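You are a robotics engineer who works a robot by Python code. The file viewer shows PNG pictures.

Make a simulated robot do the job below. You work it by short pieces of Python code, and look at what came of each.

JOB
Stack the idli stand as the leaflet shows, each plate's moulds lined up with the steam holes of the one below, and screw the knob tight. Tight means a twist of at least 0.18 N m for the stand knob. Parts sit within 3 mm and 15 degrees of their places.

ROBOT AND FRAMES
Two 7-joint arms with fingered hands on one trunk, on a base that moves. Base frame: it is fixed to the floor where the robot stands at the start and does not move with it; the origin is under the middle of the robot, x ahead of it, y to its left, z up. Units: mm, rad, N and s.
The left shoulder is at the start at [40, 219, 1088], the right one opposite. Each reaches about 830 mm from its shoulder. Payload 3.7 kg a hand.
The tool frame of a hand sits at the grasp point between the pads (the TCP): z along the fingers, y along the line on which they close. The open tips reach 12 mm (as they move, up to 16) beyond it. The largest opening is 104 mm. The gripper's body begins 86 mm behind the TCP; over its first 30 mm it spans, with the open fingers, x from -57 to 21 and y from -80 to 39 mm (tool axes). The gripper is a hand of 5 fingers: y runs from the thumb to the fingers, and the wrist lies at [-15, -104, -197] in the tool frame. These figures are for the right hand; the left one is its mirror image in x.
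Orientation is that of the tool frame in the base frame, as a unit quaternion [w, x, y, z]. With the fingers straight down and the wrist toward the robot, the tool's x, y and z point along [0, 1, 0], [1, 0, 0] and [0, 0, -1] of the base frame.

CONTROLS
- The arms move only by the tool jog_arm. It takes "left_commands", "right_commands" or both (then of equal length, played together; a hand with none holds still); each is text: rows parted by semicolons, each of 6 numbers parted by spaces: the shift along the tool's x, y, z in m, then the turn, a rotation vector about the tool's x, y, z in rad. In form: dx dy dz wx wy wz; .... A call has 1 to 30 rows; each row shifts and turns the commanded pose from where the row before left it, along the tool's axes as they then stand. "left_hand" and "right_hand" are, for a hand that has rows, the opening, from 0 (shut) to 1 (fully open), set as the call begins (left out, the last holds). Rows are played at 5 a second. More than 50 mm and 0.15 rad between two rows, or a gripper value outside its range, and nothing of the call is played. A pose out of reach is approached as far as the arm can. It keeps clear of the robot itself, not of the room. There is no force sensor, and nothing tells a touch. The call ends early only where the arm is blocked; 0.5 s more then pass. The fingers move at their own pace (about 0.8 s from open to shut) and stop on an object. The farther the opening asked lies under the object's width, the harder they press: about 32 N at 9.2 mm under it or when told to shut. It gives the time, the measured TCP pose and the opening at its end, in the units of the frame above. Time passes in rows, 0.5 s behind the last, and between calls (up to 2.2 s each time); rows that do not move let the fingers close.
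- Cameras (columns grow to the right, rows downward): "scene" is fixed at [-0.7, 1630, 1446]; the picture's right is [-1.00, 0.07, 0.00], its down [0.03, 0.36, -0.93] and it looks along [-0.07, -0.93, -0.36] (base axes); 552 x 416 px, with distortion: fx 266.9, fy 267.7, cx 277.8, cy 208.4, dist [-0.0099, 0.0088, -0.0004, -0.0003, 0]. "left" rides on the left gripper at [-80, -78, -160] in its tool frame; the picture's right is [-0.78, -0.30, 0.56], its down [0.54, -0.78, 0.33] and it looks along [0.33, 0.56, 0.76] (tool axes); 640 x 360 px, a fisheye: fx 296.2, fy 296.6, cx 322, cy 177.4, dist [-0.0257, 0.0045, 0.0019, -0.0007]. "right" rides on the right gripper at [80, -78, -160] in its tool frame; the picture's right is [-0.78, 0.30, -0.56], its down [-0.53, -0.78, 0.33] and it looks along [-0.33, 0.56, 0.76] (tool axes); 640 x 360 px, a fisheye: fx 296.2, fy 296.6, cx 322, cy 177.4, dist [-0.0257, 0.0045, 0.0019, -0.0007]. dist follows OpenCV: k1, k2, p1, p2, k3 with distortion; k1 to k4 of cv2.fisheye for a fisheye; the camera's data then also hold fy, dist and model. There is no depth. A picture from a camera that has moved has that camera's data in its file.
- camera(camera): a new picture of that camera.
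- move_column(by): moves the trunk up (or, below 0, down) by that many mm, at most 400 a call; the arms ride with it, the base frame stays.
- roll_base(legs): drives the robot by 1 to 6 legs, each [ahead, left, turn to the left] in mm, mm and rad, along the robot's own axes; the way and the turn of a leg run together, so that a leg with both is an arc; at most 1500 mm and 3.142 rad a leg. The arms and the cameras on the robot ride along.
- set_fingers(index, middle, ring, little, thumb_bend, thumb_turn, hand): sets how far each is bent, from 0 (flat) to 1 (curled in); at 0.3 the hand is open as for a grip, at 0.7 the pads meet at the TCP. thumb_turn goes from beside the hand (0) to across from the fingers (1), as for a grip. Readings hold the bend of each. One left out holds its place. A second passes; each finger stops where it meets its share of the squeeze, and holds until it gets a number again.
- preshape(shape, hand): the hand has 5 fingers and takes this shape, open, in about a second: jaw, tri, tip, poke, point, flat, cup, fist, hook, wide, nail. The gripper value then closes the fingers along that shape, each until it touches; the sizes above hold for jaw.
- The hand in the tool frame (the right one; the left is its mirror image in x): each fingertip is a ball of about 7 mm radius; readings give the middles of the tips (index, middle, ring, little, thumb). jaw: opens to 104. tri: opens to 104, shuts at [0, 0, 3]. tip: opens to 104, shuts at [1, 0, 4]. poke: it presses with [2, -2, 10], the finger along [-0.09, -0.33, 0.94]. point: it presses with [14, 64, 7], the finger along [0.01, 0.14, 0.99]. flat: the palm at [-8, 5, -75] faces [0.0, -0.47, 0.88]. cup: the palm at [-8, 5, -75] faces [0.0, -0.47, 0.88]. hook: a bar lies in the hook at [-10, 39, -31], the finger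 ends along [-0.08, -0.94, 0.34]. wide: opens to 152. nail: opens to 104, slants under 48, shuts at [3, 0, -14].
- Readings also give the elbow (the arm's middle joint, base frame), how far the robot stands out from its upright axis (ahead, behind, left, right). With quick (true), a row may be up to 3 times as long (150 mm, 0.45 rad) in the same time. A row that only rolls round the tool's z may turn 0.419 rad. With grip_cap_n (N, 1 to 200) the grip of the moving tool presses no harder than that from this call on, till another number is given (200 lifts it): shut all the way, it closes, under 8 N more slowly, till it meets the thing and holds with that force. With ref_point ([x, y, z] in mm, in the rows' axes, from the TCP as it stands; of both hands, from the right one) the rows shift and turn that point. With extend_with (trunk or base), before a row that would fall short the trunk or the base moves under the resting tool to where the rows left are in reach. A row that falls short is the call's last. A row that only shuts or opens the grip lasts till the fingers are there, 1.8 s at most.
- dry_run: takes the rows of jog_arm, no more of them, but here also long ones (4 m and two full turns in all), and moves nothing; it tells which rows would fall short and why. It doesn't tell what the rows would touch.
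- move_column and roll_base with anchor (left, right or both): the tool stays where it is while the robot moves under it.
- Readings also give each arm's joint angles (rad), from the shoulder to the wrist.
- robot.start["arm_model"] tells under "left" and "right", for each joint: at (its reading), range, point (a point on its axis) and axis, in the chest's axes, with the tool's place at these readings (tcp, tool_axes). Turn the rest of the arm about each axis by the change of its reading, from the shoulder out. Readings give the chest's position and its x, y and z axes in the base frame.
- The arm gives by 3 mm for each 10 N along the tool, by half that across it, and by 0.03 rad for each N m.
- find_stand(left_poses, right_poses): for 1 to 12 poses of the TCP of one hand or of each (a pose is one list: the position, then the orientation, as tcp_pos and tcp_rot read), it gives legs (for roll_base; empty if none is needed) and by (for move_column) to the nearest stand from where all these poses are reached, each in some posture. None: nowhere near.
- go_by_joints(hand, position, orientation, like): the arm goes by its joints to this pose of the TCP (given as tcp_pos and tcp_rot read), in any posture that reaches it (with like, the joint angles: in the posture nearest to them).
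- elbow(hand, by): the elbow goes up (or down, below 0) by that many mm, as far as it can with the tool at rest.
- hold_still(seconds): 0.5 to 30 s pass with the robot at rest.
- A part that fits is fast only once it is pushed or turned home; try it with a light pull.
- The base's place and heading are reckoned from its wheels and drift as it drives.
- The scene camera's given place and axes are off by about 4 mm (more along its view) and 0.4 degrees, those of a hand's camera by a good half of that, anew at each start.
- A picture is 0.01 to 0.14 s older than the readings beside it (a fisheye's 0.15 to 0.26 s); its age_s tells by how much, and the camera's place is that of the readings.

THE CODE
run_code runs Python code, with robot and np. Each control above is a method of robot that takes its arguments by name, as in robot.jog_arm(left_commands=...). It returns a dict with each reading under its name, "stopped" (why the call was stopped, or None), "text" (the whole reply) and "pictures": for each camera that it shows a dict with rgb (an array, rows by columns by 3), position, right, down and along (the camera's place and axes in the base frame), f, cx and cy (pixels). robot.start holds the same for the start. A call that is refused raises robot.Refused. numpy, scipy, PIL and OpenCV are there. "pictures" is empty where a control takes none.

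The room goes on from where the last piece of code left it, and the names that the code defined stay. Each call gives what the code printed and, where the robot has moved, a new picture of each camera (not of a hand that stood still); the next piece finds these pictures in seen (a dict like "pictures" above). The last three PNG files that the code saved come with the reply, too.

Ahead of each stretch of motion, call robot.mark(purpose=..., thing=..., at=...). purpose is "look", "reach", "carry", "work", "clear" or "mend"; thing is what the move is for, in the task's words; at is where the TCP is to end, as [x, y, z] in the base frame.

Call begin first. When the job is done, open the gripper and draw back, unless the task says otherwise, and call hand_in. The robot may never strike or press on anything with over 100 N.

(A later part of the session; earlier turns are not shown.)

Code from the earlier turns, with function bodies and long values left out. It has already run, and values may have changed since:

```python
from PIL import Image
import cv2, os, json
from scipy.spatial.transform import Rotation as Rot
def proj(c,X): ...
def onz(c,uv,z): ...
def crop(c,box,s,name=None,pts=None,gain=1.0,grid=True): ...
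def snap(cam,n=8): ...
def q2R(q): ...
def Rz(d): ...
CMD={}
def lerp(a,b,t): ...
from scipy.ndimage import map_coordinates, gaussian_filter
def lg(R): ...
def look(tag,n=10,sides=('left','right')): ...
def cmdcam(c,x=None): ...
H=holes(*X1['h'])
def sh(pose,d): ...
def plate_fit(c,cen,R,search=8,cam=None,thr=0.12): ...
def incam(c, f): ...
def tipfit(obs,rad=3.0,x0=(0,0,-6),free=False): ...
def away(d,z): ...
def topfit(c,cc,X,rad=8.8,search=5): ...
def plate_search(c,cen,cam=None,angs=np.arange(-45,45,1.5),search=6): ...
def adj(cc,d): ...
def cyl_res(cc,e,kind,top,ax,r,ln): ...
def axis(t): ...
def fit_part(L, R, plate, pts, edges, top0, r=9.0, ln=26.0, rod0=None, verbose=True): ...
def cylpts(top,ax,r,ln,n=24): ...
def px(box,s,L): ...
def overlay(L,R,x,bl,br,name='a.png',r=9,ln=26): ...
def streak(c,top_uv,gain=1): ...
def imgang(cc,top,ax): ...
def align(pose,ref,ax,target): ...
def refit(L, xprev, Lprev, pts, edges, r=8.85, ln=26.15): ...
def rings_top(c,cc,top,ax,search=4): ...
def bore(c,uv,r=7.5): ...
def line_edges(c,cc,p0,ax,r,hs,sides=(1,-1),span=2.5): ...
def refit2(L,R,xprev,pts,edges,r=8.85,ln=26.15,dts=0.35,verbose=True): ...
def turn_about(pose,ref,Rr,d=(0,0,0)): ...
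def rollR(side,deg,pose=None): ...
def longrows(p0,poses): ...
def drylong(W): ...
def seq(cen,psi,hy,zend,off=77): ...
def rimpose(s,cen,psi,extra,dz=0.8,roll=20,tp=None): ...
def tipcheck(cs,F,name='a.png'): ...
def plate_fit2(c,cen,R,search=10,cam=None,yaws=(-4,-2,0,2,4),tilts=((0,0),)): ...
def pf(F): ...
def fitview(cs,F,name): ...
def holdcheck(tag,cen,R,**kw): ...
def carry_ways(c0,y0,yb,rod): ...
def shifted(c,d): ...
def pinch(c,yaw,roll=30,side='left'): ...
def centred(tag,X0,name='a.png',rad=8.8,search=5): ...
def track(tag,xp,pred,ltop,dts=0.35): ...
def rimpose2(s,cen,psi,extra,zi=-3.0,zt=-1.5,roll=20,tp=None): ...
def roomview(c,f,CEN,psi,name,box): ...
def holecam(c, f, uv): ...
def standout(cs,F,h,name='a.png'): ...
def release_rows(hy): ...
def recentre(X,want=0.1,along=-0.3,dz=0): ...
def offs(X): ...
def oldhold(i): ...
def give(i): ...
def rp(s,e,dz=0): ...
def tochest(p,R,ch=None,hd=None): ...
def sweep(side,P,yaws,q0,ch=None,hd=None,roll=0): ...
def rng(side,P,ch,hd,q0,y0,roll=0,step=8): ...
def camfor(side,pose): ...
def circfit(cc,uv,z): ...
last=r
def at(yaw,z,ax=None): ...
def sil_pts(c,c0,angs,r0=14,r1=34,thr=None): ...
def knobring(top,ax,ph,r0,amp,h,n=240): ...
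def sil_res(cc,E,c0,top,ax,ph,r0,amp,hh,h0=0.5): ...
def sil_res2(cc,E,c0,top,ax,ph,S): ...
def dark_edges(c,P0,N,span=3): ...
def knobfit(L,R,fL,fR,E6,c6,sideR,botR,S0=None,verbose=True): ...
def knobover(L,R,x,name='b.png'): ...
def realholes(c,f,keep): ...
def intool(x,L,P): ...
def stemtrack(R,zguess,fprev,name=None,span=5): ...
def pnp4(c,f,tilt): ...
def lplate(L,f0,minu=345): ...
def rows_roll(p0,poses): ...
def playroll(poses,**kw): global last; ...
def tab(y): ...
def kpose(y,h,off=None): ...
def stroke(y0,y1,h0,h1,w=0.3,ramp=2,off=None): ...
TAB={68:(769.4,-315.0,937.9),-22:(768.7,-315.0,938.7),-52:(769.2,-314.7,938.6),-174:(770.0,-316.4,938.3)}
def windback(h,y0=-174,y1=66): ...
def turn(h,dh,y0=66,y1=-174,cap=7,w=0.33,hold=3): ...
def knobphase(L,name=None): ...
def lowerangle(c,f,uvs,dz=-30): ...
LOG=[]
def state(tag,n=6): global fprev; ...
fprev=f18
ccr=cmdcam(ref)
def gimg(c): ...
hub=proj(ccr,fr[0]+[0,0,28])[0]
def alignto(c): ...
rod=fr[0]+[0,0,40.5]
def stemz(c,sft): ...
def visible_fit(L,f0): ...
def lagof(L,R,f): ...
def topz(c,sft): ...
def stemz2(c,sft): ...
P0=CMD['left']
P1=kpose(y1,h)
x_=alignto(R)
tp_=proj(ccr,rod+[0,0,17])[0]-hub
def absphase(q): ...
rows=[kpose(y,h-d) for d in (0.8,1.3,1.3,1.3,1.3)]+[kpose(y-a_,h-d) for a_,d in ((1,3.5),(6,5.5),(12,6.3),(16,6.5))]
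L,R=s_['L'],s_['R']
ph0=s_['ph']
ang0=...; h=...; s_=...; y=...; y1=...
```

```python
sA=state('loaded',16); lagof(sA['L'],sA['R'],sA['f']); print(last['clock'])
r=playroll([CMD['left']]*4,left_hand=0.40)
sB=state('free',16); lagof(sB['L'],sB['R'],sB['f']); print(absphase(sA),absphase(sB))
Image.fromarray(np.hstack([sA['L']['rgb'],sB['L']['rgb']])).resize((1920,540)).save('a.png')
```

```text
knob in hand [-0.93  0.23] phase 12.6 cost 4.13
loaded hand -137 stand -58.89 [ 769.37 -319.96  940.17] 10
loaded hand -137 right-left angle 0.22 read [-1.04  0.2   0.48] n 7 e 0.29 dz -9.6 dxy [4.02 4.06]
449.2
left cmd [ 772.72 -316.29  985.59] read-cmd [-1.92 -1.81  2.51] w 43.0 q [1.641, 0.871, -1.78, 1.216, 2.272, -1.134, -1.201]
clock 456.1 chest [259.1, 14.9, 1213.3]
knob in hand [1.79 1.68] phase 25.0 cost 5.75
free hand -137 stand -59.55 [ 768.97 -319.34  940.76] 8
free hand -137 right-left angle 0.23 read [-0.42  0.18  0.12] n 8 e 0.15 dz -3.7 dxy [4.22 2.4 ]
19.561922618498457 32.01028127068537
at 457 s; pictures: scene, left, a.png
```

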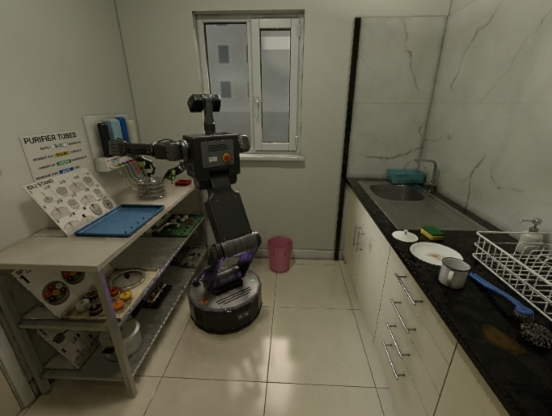

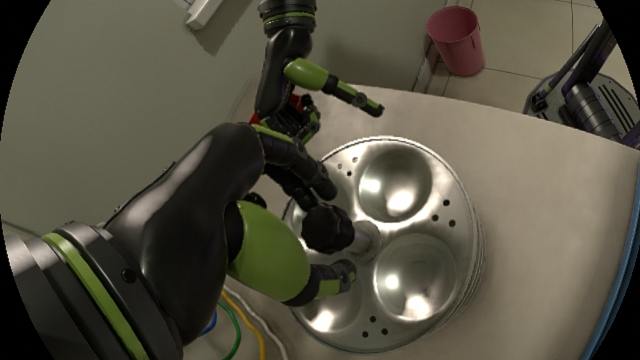

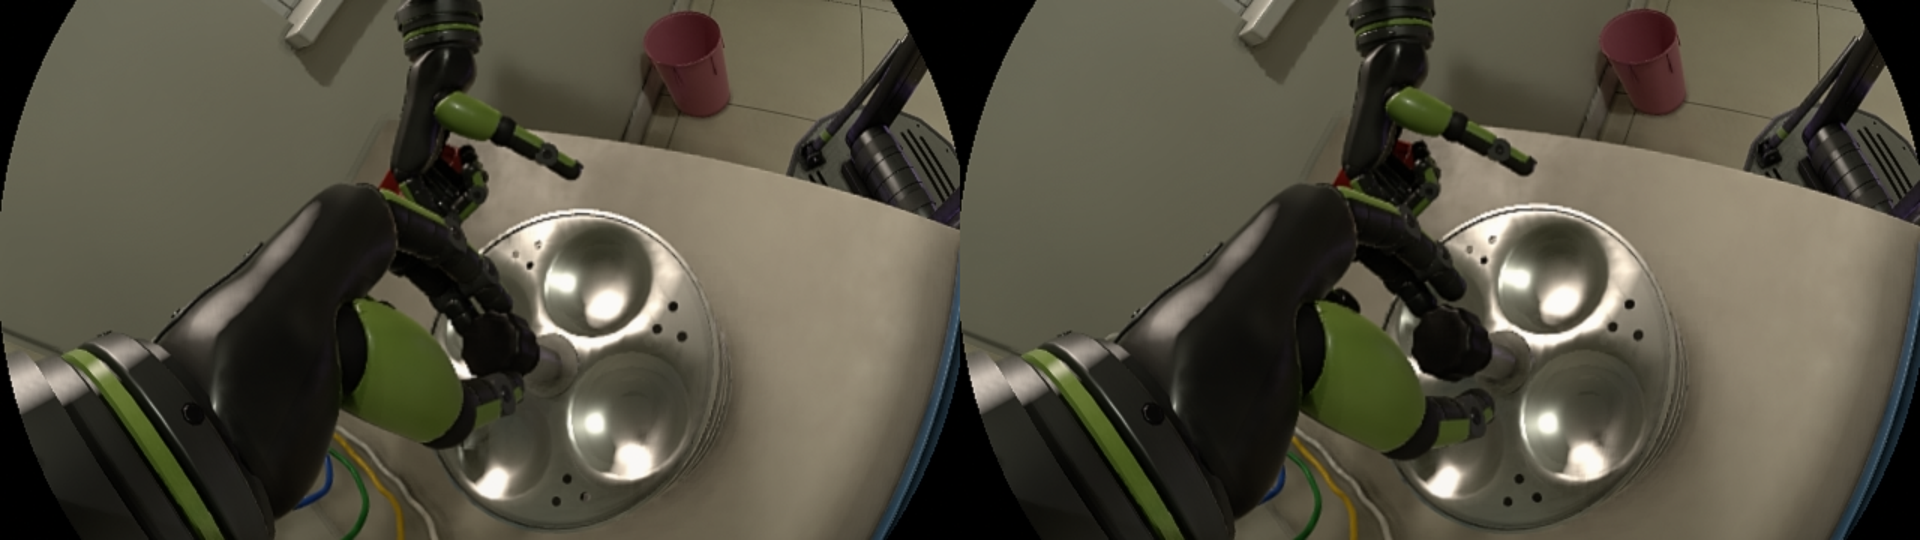

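```python
e=state('pre',8)
L,R=e['L'],e['R']
Image.fromarray(cv2.resize(L['rgb'],None,fx=2,fy=2,interpolation=cv2.INTER_CUBIC)).save('a.png')
Image.fromarray(cv2.resize(R['rgb'],None,fx=2,fy=2,interpolation=cv2.INTER_CUBIC)).save('b.png')
S=snap('scene',6)
Image.fromarray(cv2.resize(S['rgb'],None,fx=2,fy=2,interpolation=cv2.INTER_CUBIC)).save('c.png')
print(last['text'])
```

```text
knob in hand [1.66 1.68] phase 26.9 cost 9.42
pre hand -137 stand -59.53 [ 768.86 -319.37  940.87] 8
clock: 456.1
left_tcp_pos: [770.8, -318.1, 988.1]
left_tcp_rot: [0.004, 0.918, -0.398, 0.0]
left_grip_width: 43.0
left_shape: tri
left_bend: [0.54, 0.54, 0.95, 0.96, 0.54, 1.0]
left_fingertips: [[-8.7, 27.7, 4.1], [9.1, 28.4, 3.7], [24.3, -6.7, -55.3], [36.7, -8.1, -62.0], [0.4, -28.8, 2.7]]
left_joint angles: [1.641, 0.871, -1.78, 1.216, 2.272, -1.134, -1.201]
left_elbow: [776.0, 27.9, 1226.1]
right_tcp_pos: [679.5, -404.1, 905.1]
right_tcp_rot: [-0.154, 0.843, 0.406, 0.317]
right_grip_width: 95.9
right_shape: tip
right_bend: [0.32, 0.93, 0.95, 0.96, 0.33, 0.97]
right_fingertips: [[0.0, 56.4, 2.8], [-9.0, -4.1, -47.5], [-24.4, -7.8, -56.1], [-35.8, -7.7, -60.9], [0.1, -60.3, 1.3]]
right_joint angles: [1.272, 0.131, -1.627, 1.03, -1.501, 0.433, -2.519]
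right_elbow: [224.0, -401.5, 1117.7]
left joints allow a turn about the tool's z of: [1.047, -4.189]
trunk travel left (down, up): [-450.0, 22.0]
robot x, y, heading: [257.4, 18.7, -1.028]
stands out: [645.0, 306.0, 519.0, 308.0]
chest position: [259.1, 14.9, 1213.3]
chest axes: [[0.5151, -0.8571, -0.0034], [0.8571, 0.5151, -0.0016], [0.0031, -0.0021, 1.0]]
at 461 s; pictures: a.png, b.png, c.png
```

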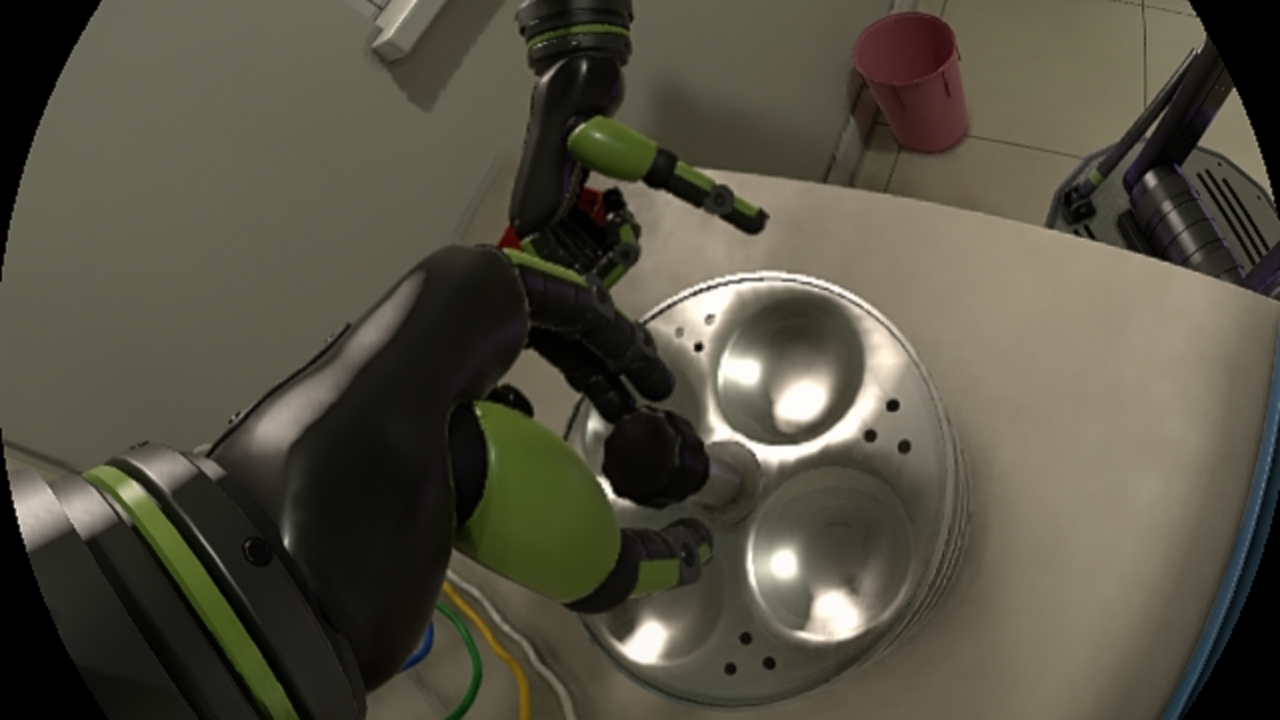

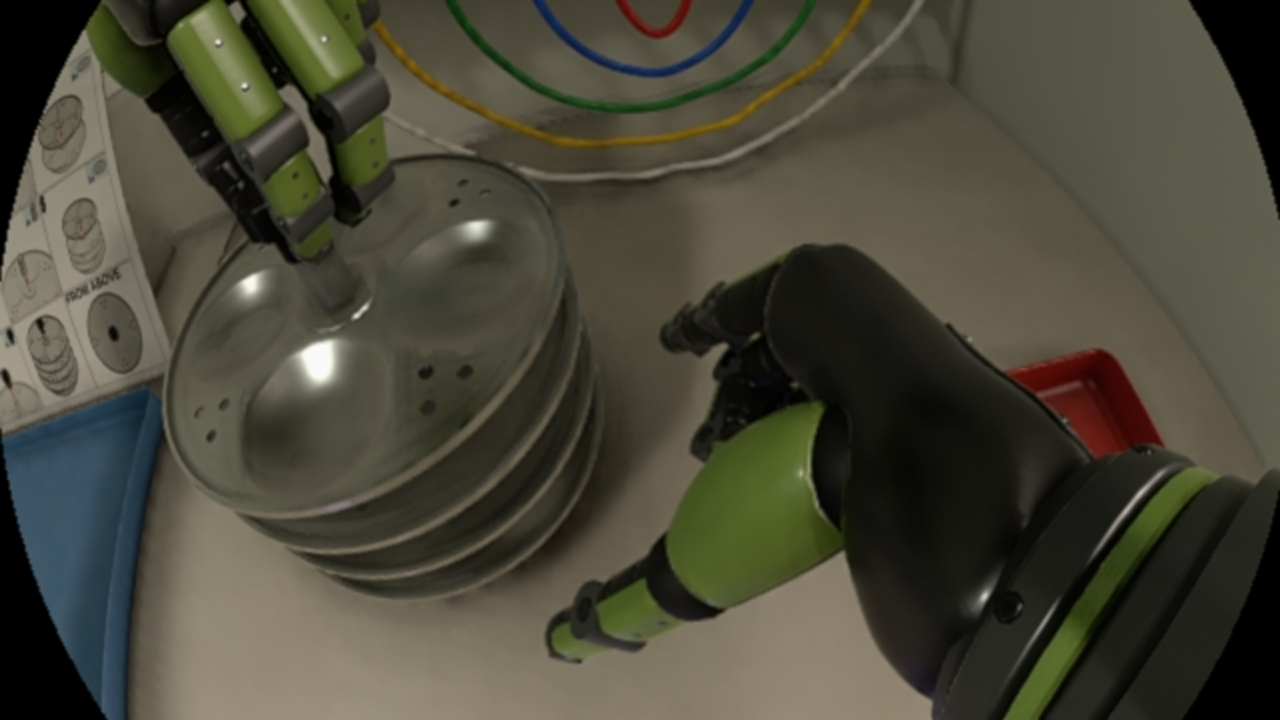

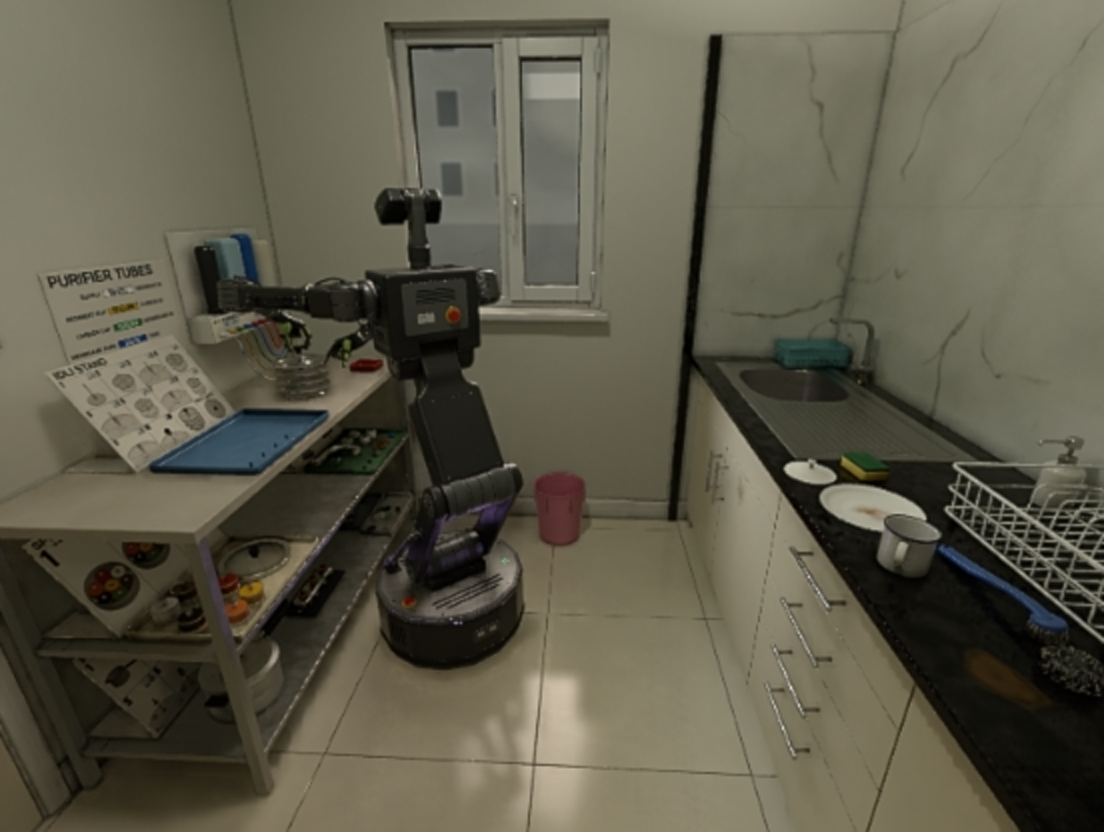

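```python
print([k for k in ['rays','ray','unproj','onz','proj','cmdcam'] if k in globals()])
for e in LOG[-8:]:
    L=e['L']; print(e['tag'],e['y'],L['tcp']-L['cmd'][0],np.degrees(Rot.from_matrix(L['Rt']@L['cmd'][1].T).as_rotvec()), round(e['ang'],2), L['cmd'][0], e['ph'] if not isinstance(e['ph'],tuple) else e['ph'][:2])
```

```text
['ray', 'onz', 'proj', 'cmdcam']
w3 -61.0 [-2.33 -1.36  4.32] [-0.36  0.02  0.18] -51.47 [ 772.63 -315.04  992.58] 11.435174975452489
x1 -77.0 [-2.38 -2.85  8.86] [-0.78 -0.2  -0.03] -52.4 [ 772.68 -315.35  986.04] 11.643780528814059
x20 -97.0 [-1.01 -1.6  10.11] [-1.05 -0.28  0.58] -53.47 [ 772.71 -315.7   985.89] 14.7260484872605
x21 -117.0 [-2.02 -3.09 10.56] [-1.   -0.23  0.29] -55.09 [ 772.72 -316.01  985.74] 15.735372017030462
x22 -137.0 [-3.02 -2.11 10.21] [-1.04  0.2   0.48] -57.14 [ 772.72 -316.29  985.59] 15.649097154928821
loaded -137.0 [-3.02 -2.11 10.21] [-1.04  0.2   0.48] -58.89 [ 772.72 -316.29  985.59] 12.56192261849846
free -137.0 [-1.92 -1.81  2.51] [-0.42  0.18  0.12] -59.55 [ 772.72 -316.29  985.59] 25.010281270685365
pre -137.0 [-1.92 -1.81  2.51] [-0.42  0.18  0.12] -59.53 [ 772.72 -316.29  985.59] 26.929195735467307
at 461 s; pictures: none, as the robot has not moved
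```

```python
from scipy.optimize import least_squares
def g_(c): 
    a=c['rgb'].astype(np.float32).mean(2); return a
def patchshift(A,B,u,v,r=14,init=(0,0)):
    T=A[v-r:v+r+1,u-r:u+r+1]
    W=np.array([[1,0,u-r+init[0]],[0,1,v-r+init[1]]],np.float32)
    cc,W=cv2.findTransformECC(T,B,W,cv2.MOTION_TRANSLATION,(3,100,1e-6),None,3)
    return np.array([W[0,2]+r,W[1,2]+r]),cc
def relpose(cA,cB,feats,verbose=True):
    A,B=g_(cA),g_(cB); U=[];V=[];X=[]
    ca=cmdcam(cA)
    for u,v,z,r in feats:
        try: q,cc=patchshift(A,B,u,v,r)
        except Exception as ex: print('skip',u,v); continue
        U.append((u,v));V.append(q);X.append(onz(ca,[(u,v)],z)[0])
        if verbose: print((u,v),(q-[u,v]).round(2),'cc %.3f'%cc,'dist %.0f'%np.linalg.norm(X[-1]-ca['position']))
    X=np.array(X);V=np.array(V); tcp=cA['cmd'][0]
    def res(p):
        Rw=Rot.from_rotvec(np.radians(p[:3])).as_matrix(); c=dict(ca)
        for k in('right','down','along'): c[k]=Rw@np.array(ca[k])
        c['position']=tcp+Rw@(np.array(ca['position'])-tcp)+p[3:]
        return np.r_[(proj(c,X)-V).ravel()/0.15,(p[3:]-(cB['tcp']-cA['tcp']))/1.0]
    s=least_squares(res,np.zeros(6),loss='soft_l1'); J=s.jac; sd=np.sqrt(np.diag(np.linalg.inv(J.T@J)))
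    print('rot deg',s.x[:3].round(3),'+-',sd[:3].round(3),'t',s.x[3:].round(2),'res',np.abs(s.fun).mean().round(2))
    return s.x
D={e['tag']:e for e in LOG}
feats=[(440,22,250,14),(470,22,250,14),(465,66,0,14),(195,22,900,14),(572,72,0,14),(535,100,200,12),(590,110,300,14),(425,50,100,12),(365,312,900,10),(235,340,880,12)]
for a,b in [('x22','loaded'),('loaded','free'),('x22','free'),('free','pre')]:
    print(a,b); relpose(D[a]['L'],D[b]['L'],feats[:8],verbose=(a=='loaded'))
```

```text
x22 loaded
rot deg [ 0.02  0.1  -0.08] +- [0.04 0.04 0.04] t [-0.01  0.04 -0.42] res 0.46
loaded free
(440, 22) [-2.5 -1.5] cc 0.994 dist 1391
(470, 22) [-2.66 -1.3 ] cc 0.996 dist 1352
(465, 66) [-2.39 -1.36] cc 0.975 dist 1513
(195, 22) [-4.24 -1.92] cc 0.997 dist 1208
(572, 72) [-2.27 -1.86] cc 0.997 dist 1501
(535, 100) [-2.41 -1.6 ] cc 0.996 dist 1137
(590, 110) [-2.14 -1.71] cc 0.997 dist 1034
(425, 50) [-2.67 -2.22] cc 0.991 dist 1504
rot deg [ 0.55 -0.02 -0.14] +- [0.04 0.05 0.04] t [ 0.91  0.38 -7.63] res 1.23
x22 free
rot deg [ 0.57  0.05 -0.2 ] +- [0.04 0.05 0.04] t [ 0.86  0.41 -7.82] res 1.12
free pre
rot deg [-0.   -0.01  0.01] +- [0.04 0.04 0.04] t [0.08 0.09 0.12] res 0.31
at 461 s; pictures: none, as the robot has not moved
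```

```python
for e in LOG[-12:]:
    print(e['tag'],round(e['y']),e['f'][0].round(2),np.round(lg(e['f'][1]),2),len(e['f'][3]),'cmd',e['L']['cmd'][0])
print(list(last.get('pictures',{}).keys()))
print(robot.start['arm_model']['left'])
```

```text
v14 -6 [ 769.55 -317.13  941.05] [  0.27  -0.33 -49.85] 9 cmd [ 772.19 -314.88  988.11]
v15 -32 [ 769.69 -317.42  940.77] [  0.27  -0.33 -50.12] 10 cmd [ 772.28 -314.94  988.07]
v16 -58 [ 769.8  -317.75  940.42] [  0.27  -0.33 -50.5 ] 10 cmd [ 772.62 -314.98  987.84]
v17 -84 [ 769.65 -317.72  940.24] [  0.27  -0.33 -51.45] 10 cmd [ 772.69 -315.47  987.62]
w3 -61 [ 769.6  -317.74  940.36] [  0.27  -0.33 -51.47] 10 cmd [ 772.63 -315.04  992.58]
x1 -77 [ 770.3  -319.35  939.91] [  0.28  -0.33 -52.4 ] 9 cmd [ 772.68 -315.35  986.04]
x20 -97 [ 769.99 -319.14  939.72] [  0.28  -0.32 -53.47] 10 cmd [ 772.71 -315.7   985.89]
x21 -117 [ 769.62 -319.9   940.06] [  0.28  -0.32 -55.09] 9 cmd [ 772.72 -316.01  985.74]
x22 -137 [ 769.41 -319.84  940.08] [  0.29  -0.32 -57.14] 9 cmd [ 772.72 -316.29  985.59]
loaded -137 [ 769.37 -319.96  940.17] [  0.3   -0.31 -58.89] 10 cmd [ 772.72 -316.29  985.59]
free -137 [ 768.97 -319.34  940.76] [  0.3   -0.31 -59.55] 8 cmd [ 772.72 -316.29  985.59]
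pre -137 [ 768.86 -319.37  940.87] [  0.3   -0.31 -59.53] 8 cmd [ 772.72 -316.29  985.59]
[]
{'at': [1.58947, 0.47944, -0.8409, 1.50954, 0.96709, -1.88129, 0.72676], 'range': [[-1.15192, 2.96706], [-0.40143, 2.56563], [-2.56563, 2.56563], [0.03491, 2.51327], [-2.86234, 2.86234], [-2.00713, 2.00713], [-3.00197, 3.00197]], 'point': [[37.4, 151.3, 0.6], [37.4, 219.8, 0.5], [121.9, 263.7, 2.3], [325.4, 353.0, 19.9], [378.6, 303.8, 82.6], [455.0, 178.2, 216.8], [488.2, 178.1, 173.0]], 'axis': [[0.0, -1.0, 0.0006], [-0.0211, 0.0006, 0.9998], [-0.887, -0.4613, -0.0184], [0.3233, -0.5921, -0.7382], [-0.3834, 0.6312, -0.6742], [-0.5287, -0.7486, -0.4002], [-0.604, 0.0005, 0.797]], 'slides': [False, False, False, False, False, False, False], 'tcp': [560.0, 163.0, 19.9], 'tool_axes': [[-0.0012, 1.0, -0.0015], [1.0, 0.0012, 0.0027], [0.0027, -0.0015, -1.0]]}
at 461 s; pictures: none, as the robot has not moved
```

```python
import time
AM=robot.start['arm_model']['left']
def fkJ(q,r=None):
    r=r or last
    P=[np.array(p,float) for p in AM['point']]; A=[np.array(a,float)/np.linalg.norm(a) for a in AM['axis']]; t=np.array(AM['tcp'],float)
    for i in range(7):
        Ri=Rot.from_rotvec(A[i]*(q[i]-AM['at'][i])).as_matrix()
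        for j in range(i+1,7): P[j]=P[i]+Ri@(P[j]-P[i]); A[j]=Ri@A[j]
        t=P[i]+Ri@(t-P[i])
    Cx=np.array(r['chest axes']).T; c0=np.array(r['chest position'])
    P=[c0+Cx@p for p in P]; A=[Cx@a for a in A]; t=c0+Cx@t
    return t,np.array([np.r_[np.cross(a,t-p)/1000,a] for a,p in zip(A,P)]).T
q=last['left_joint angles']; t,J=fkJ(q); print(t); print(J.round(2))
for nm,c in [('uniform',np.ones(7)),('wrist soft',np.array([.1,.1,.2,.2,1,1,1])),('wrist only',np.array([0,0,0,0,1,1,1.])),('mid',np.array([.25,.25,.5,.5,1,1,1]))]:
    d=J@np.diag(c)@J.T@np.array([0,0,22.,0,0,0]); k=np.radians(0.57)/abs(d[3]); print(nm,'mm',(d[:3]*k*1000).round(2),'deg',np.degrees(d[3:]*k).round(2),'c',k, 'roll per Nm deg',np.degrees((J@np.diag(c)@J.T)[5,5]*k))
t0=time.time(); c=robot.camera(camera='right'); t1=time.time(); print(c['text'][:200], t1-t0)
c=robot.camera(camera='right'); print(c['text'][:200])
```

```text
[ 769.46 -316.59  991.5 ]
[[ 0.12  0.4  -0.05 -0.37 -0.18  0.08 -0.03]
 [-0.19  0.29 -0.23  0.02 -0.05 -0.2   0.02]
 [ 0.51 -0.    0.36 -0.02  0.1   0.03  0.01]
 [-0.86 -0.03 -0.99  0.07 -0.2  -0.79  0.44]
 [-0.52  0.06  0.16  0.15  0.97 -0.24  0.42]
 [ 0.    1.   -0.04 -0.99  0.13  0.57  0.79]]
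uniform mm [ 0.37 -2.3   4.78] deg [-0.57 -0.08  0.03] c 0.0005436791909483687 roll per Nm deg 0.09147642913264392
wrist soft mm [-0.78 -2.41  4.03] deg [-0.57  0.28  0.14] c 0.0029428229949864902 roll per Nm deg 0.21242386362180257
wrist only mm [-3.99 -2.75  2.65] deg [-0.57  1.34  0.53] c 0.011678038345049145 roll per Nm deg 0.6457234080021418
mid mm [-0.2  -2.35  4.28] deg [-0.57  0.09  0.07] c 0.0013868121557530065 roll per Nm deg 0.1352398720804948
taken 2.941192150115967
taken
at 463 s; pictures: none, as the robot has not moved
```

```python
def fr(side):
    c=dict(robot.camera(camera=side)['pictures'][side]); c['side']=side; c['cmd']=CMD[side]; c['tcp']=np.array(last[side+'_tcp_pos']); c['Rt']=q2R(last[side+'_tcp_rot']); return c
def quickang(c,f,guess=-1.5):
    best=None
    for a in (guess,guess-3.5):
        try: g=plate_fit(c,f[0],Rz(a)@f[1],4)
        except Exception: continue
        if best is None or len(g[3])-5*g[2]>len(best[3])-5*best[2]: best=g
        if len(g[3])>=8: break
    return pnp4(c,best,[0.1,-0.4])
c=fr('right'); t0=time.time(); g=quickang(c,fprev); print(time.time()-t0,g[0],lg(g[1]),len(g[3]))
TAB0=dict(TAB)
TAB={k:tuple(np.array(v)+[-0.5,-1.4,0]) for k,v in TAB0.items()}
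def kp(y,h,comp=0):
    p,R_=kpose(y,h); return p+np.array([-1.1,2.2,0])*comp,R_
# wind back while rising
p0=CMD['left']; yy=[-132,-124,-104,-84,-70,-65]; hh=[50.4,52.8,53.8,54.5,54.8,54.8]
d0=p0[0]-kpose(-137,48)[0]
WB=[sh(kp(a,b),d0*max(0,1-(i+1)/3)) for i,(a,b) in enumerate(zip(yy,hh))]
print(d0,[w[0].round(1) for w in WB])
print(robot.dry_run(left_commands=rows_roll(p0,WB))['text'].split('\n')[0])
```

```text
0.5085904598236084 [ 768.83 -319.4   940.91] [  0.3   -0.31 -59.54] 8
[0.5 1.4 0. ] [array([ 772.6, -316.7,  988. ]), array([ 772.4, -317. ,  990.4]), array([ 772.2, -317.2,  991.5]), array([ 772.2, -316.9,  992.2]), array([ 772.2, -316.6,  992.6]), array([ 772.1, -316.5,  992.6])]
every row is in reach
at 466 s; pictures: scene
```

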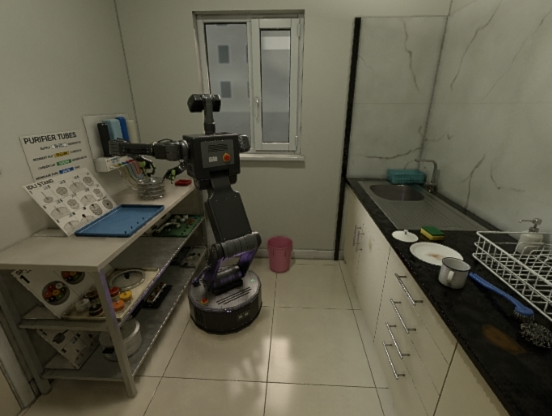

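```python
robot.mark(purpose='work',thing='stand knob',at=[float(v) for v in WB[-1][0]])
r=playroll(WB,left_hand=0.42); y=-65; h=54.8
e=state('wb4',6); L=e['L']
g=visible_fit(L,e['f']); print(g[0],lg(g[1]),len(g[3]))
g3=visible_fit(D['w3']['L'],D['w3']['f']); print('w3',g3[0],lg(g3[1]),len(g3[3]),D['w3']['L']['cmd'][0])
a=crop(L,(270,150,410,310),5,gain=1.5); b=crop(D['w3']['L'],(270,150,410,310),5,gain=1.5)
Image.fromarray(np.hstack([a,b])).save('a.png')
```

```text
left cmd [ 772.14 -316.52  992.57] read-cmd [-2.24 -1.48  2.83] w 43.8 q [1.95, 0.96, -2.149, 1.796, 1.19, -0.794, 0.934]
clock 467.6 chest [258.9, 14.8, 1214.5]
knob in hand [-1.49 -0.79] phase 11.5 cost 0.28
wb4 hand -65 stand -59.47 [ 768.7  -319.63  941.22] 9
[ 772.35 -316.3   936.96] [  0.03   0.38 -59.12] 6
w3 [ 772.89 -314.1   936.24] [  0.05   0.37 -51.48] 4 [ 772.63 -315.04  992.58]
at 468 s; pictures: scene, left, a.png
```

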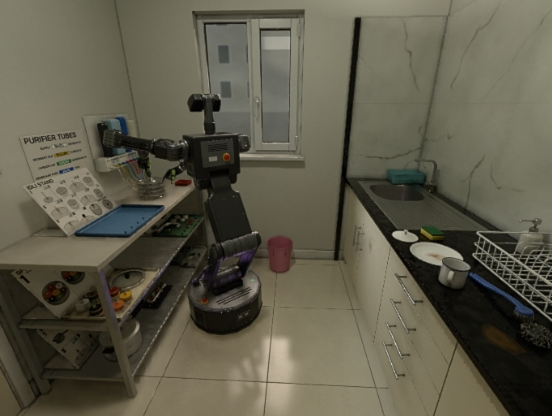

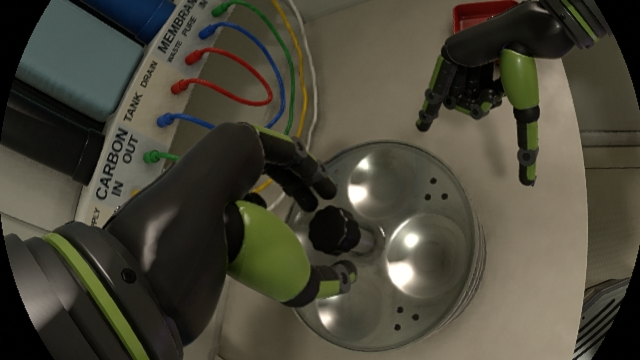

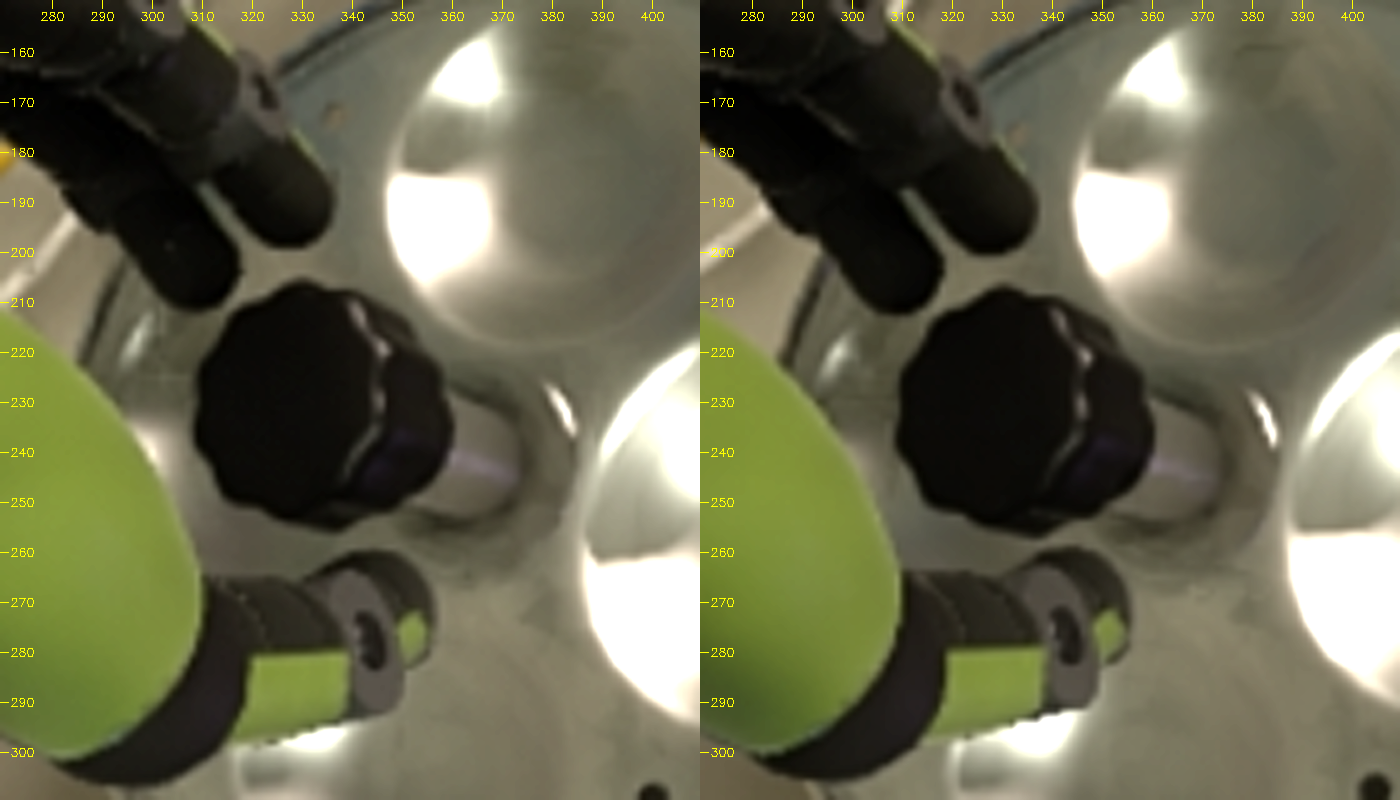

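```python
TAB={k:tuple(np.array(v)+[-0.7,-1.8,0]) for k,v in TAB0.items()}
hp=45.5; cp=1.1
def zerr(r):
    return np.degrees(Rot.from_matrix(q2R(r['left_tcp_rot'])@CMD['left'][1].T).as_rotvec())
robot.mark(purpose='work',thing='stand knob',at=[float(v) for v in kp(-125,hp,cp)[0]])
P=[CMD['left']]*3+[kp(-65,54.8-(54.8-hp)*s,cp*s) for s in (0.1,0.4,0.75,1.0)]+[kp(a,hp,cp) for a in (-73,-89,-105)]
f=fprev; a0=lg(f[1])[2]; Z=[]
r=playroll(P,left_hand=0.0,grip_cap_n=30); y=-105
for k in range(4):
    Lc=fr('left'); Rc_=fr('right'); g=quickang(Rc_,f); da=lg(g[1])[2]-lg(f[1])[2]; f=g; ze=zerr(r)
    Z.append(dict(y=y,L=Lc,R=Rc_,f=g,ze=ze,r=r)); print('hand',y,'stand %.2f step %.2f'%(lg(g[1])[2],da),g[0],len(g[3]),'zerr',ze)
    if r['stopped'] or da<-3.0 or lg(g[1])[2]-a0<-4.5 or ze[2]>1.05 or y<=-140 or (y<=-125 and ze[2]>0.7): break
    r=playroll([kp(y-10,hp,cp),kp(y-20,hp,cp)]); y-=20
Zl=[fr('left') for i in range(2)]
r=playroll([CMD['left']]*2,left_hand=0.42); h=hp; print('free zerr',zerr(r))
fprev=f
e=state('free2',6)
```

```text
left cmd [ 770.8  -315.21  983.17] read-cmd [-0.8  -2.89 11.73] w 21.9 q [1.724, 1.012, -1.852, 1.546, 1.881, -0.794, -0.386]
clock 471.1 chest [258.7, 16.2, 1212.0]
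hand -105 stand -60.97 step -1.50 [ 769.59 -319.94  939.72] 8 zerr [-0.73 -0.25  0.52]
left cmd [ 770.81 -315.51  983.12] read-cmd [ 0.69 -2.99 10.28] w 21.9 q [1.616, 0.951, -1.707, 1.356, 2.121, -1.009, -0.915]
clock 472.4 chest [258.5, 15.7, 1211.9]
hand -125 stand -62.33 step -1.36 [ 769.03 -319.56  940.18] 6 zerr [-1.42  0.09  0.56]
left cmd [ 770.82 -315.76  983.07] read-cmd [-2.02 -3.14 10.73] w 21.9 q [1.571, 0.834, -1.649, 1.138, 2.229, -1.267, -1.312]
clock 474.1 chest [259.5, 14.4, 1215.1]
hand -145 stand -64.74 step -2.41 [ 768.42 -319.07  940.66] 8 zerr [-1.33 -0.08  0.74]
left cmd [ 770.82 -315.76  983.07] read-cmd [-2.52 -2.14  2.33] w 44.3 q [1.559, 0.831, -1.655, 1.138, 2.227, -1.267, -1.319]
clock 476.1 chest [259.2, 15.4, 1214.2]
free zerr [-0.41 -0.04  0.23]
knob in hand [-1.32 -1.99] phase 11.2 cost 9.38
free2 hand -145 stand -66.21 [ 768.18 -319.26  940.35] 8
at 476 s; pictures: scene, left
```

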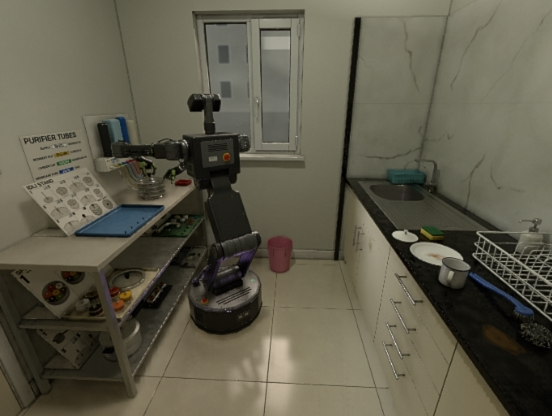

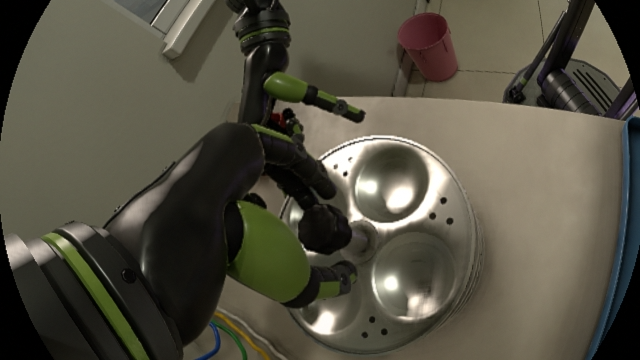

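```python
F2=LOG[-1]['L']
feats2=[(412,24,250,14),(442,24,250,14),(437,68,0,14),(172,44,900,14),(545,62,0,12),(522,88,200,12),(570,85,300,14),(398,55,100,12),(215,10,900,9),(140,20,950,14)]
for nm,c in [('peak',Z[-1]['L']),('l1',Zl[0]),('l2',Zl[1])]:
    print(nm); relpose(c,F2,feats2,verbose=(nm=='peak'))
ims=[]
for c in [z['L'] for z in Z]+[Zl[1],F2]:
    print(knobphase(c)); ims.append(crop(c,(285,175,385,295),4,gain=1.7))
Image.fromarray(np.hstack(ims[:3])).save('a.png'); Image.fromarray(np.hstack(ims[3:])).save('b.png')
```

```text
peak
(412, 24) [-6.11  0.24] cc 0.996 dist 1432
(442, 24) [-6.23  0.31] cc 0.997 dist 1373
(437, 68) [-5.98 -0.11] cc 0.973 dist 1538
(172, 44) [-7.76  1.6 ] cc 0.995 dist 1310
(545, 62) [-5.78 -1.52] cc 0.995 dist 1511
(522, 88) [-5.33 -1.41] cc 0.994 dist 1161
(570, 85) [-5.17 -1.97] cc 0.993 dist 1068
(398, 55) [-6.08  1.11] cc 0.988 dist 1540
(215, 10) [-6.45 -0.52] cc 0.997 dist 1062
(140, 20) [-6.3  2.7] cc 0.997 dist 4155
rot deg [ 0.78  0.07 -1.04] +- [0.04 0.05 0.03] t [ 0.86 -1.7  -8.23] res 1.68
l1
rot deg [ 0.84 -0.13 -0.43] +- [0.06 0.07 0.05] t [-4.87  0.31 -8.55] res 5.63
l2
rot deg [ 0.84 -0.13 -0.42] +- [0.06 0.07 0.04] t [-4.86  0.32 -8.55] res 3.68
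knob in hand [-1.63  1.25] phase 15.7 cost 4.68
15.654858726127719
knob in hand [-1.58  0.94] phase 15.9 cost 5.15
15.852616218152562
knob in hand [-1.68  1.22] phase 17.3 cost 7.47
17.309120001247745
knob in hand [-1.71  0.67] phase 16.2 cost 7.07
16.22938986625063
knob in hand [-1.32 -1.99] phase 11.2 cost 9.38
11.232319307381093
at 476 s; pictures: a.png, b.png
```

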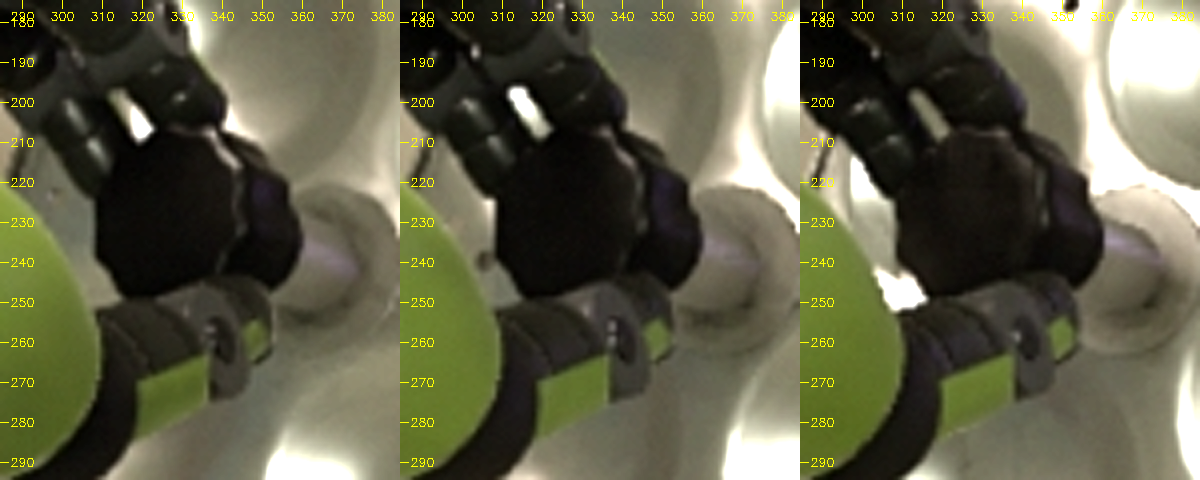

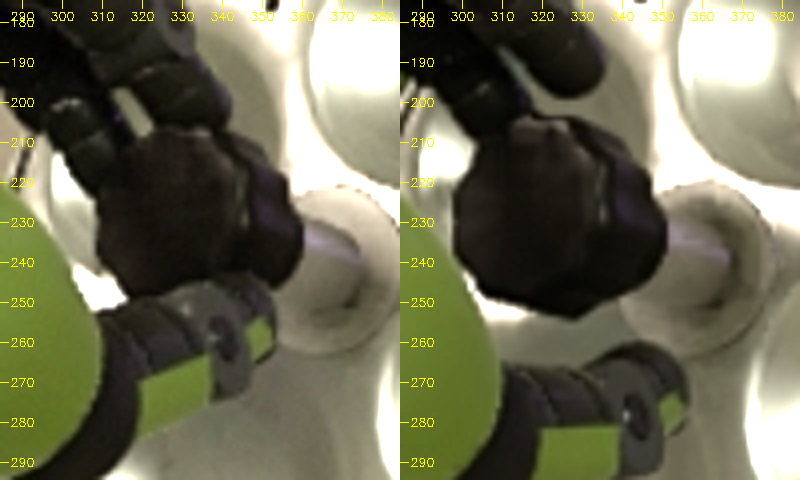

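```python
ps0=patchshift
def patchshift(A,B,u,v,r=14,init=(0,0)):
    T=A[v-r:v+r+1,u-r:u+r+1]; s=10; y0=max(0,v-r-s); x0=max(0,u-r-s)
    m=cv2.matchTemplate(B[y0:v+r+s+1,x0:u+r+s+1],T,cv2.TM_CCOEFF_NORMED); j,i=np.unravel_index(m.argmax(),m.shape)
    return ps0(A,B,u,v,r,(x0+i-(u-r),y0+j-(v-r)))
feats3=[(412,24,250,14),(442,24,250,14),(437,68,0,14),(172,44,900,14),(545,62,0,12),(522,88,200,12),(570,85,300,14),(398,55,100,12)]
for nm,c in [('peak',Z[-1]['L']),('l1',Zl[0]),('l2',Zl[1])]:
    print(nm,c.get('age_s')); relpose(c,F2,feats3,verbose=(nm=='l2'))
R=LOG[-1]['R']; f=LOG[-1]['f']
crop(R,(70,60,320,320),4,'a.png',gain=1.6)
crop(F2,(270,120,500,360),4,'b.png',gain=1.2)
```

```text
peak 0.193
rot deg [ 0.71  0.03 -0.99] +- [0.06 0.05 0.05] t [-0.32  0.01 -8.7 ] res 1.37
l1 0.167
rot deg [ 0.81  0.04 -0.41] +- [0.04 0.05 0.04] t [-0.92  0.79 -8.55] res 1.17
l2 0.187
(412, 24) [-4.26 -0.41] cc 0.996 dist 1432
(442, 24) [-4.56 -0.21] cc 0.998 dist 1373
(437, 68) [-4.54 -0.65] cc 0.979 dist 1538
(172, 44) [-6.45 -0.75] cc 0.995 dist 1310
(545, 62) [-4.07 -1.05] cc 0.997 dist 1511
(522, 88) [-4.2  -0.63] cc 0.992 dist 1161
(570, 85) [-3.82 -0.82] cc 0.992 dist 1068
(398, 55) [-4.51 -0.39] cc 0.986 dist 1540
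rot deg [ 0.81  0.04 -0.4 ] +- [0.04 0.05 0.04] t [-0.88  0.82 -8.5 ] res 1.2
at 476 s; pictures: a.png, b.png
```

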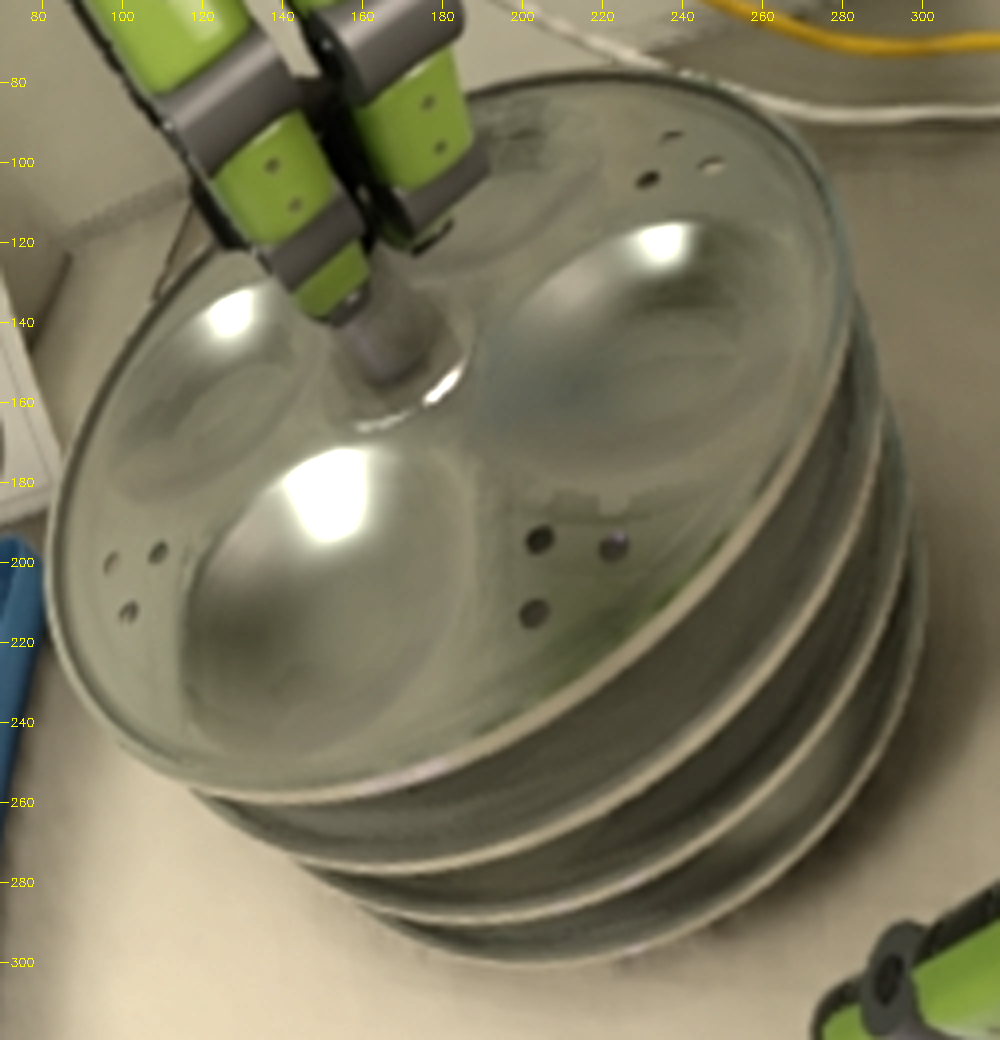

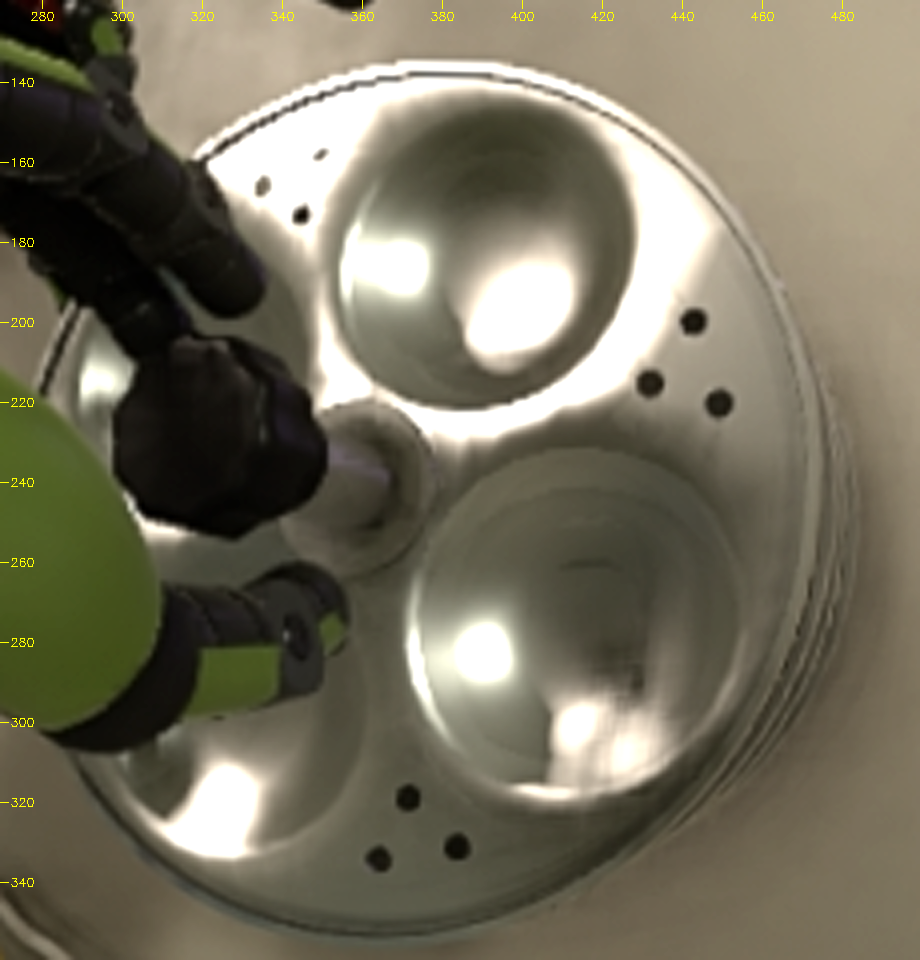

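```python
R=look('chk',16,sides=('right',))[0]; cc=cmdcam(R); print(cc['position'],H.round(1))
def enh(c,box,s,pts=None,name=None,sig=6,k=5):
    x0,y0,x1,y1=box; g=c['rgb'].astype(float).mean(2); g=np.log(g+8); g=g-gaussian_filter(g,sig)
    d=dict(c); d['rgb']=np.repeat(np.clip(128+g*128*k,0,255)[...,None],3,2).astype(np.uint8); return crop(d,box,s,name,pts=pts)
pts=np.vstack([proj(cc,f[0]+[0,0,-30*i]+H@(f[1]@Rz(45*i)).T) for i in (1,2,3)])
a=enh(R,(110,130,310,310),5,k=3); b=crop(R,(110,130,310,310),5,gain=2.5,pts=pts)
Image.fromarray(np.hstack([a,b])).save('a.png')
```

```text
[ 590.28 -389.87 1078.3 ] [[ 62.   0.   0.]
 [ 73.   8.   0.]
 [ 73.  -8.   0.]
 [  0.  62.   0.]
 [ -8.  73.   0.]
 [  8.  73.   0.]
 [-62.   0.   0.]
 [-73.  -8.   0.]
 [-73.   8.   0.]
 [ -0. -62.   0.]
 [  8. -73.   0.]
 [ -8. -73.   0.]]
at 479 s; pictures: a.png
```

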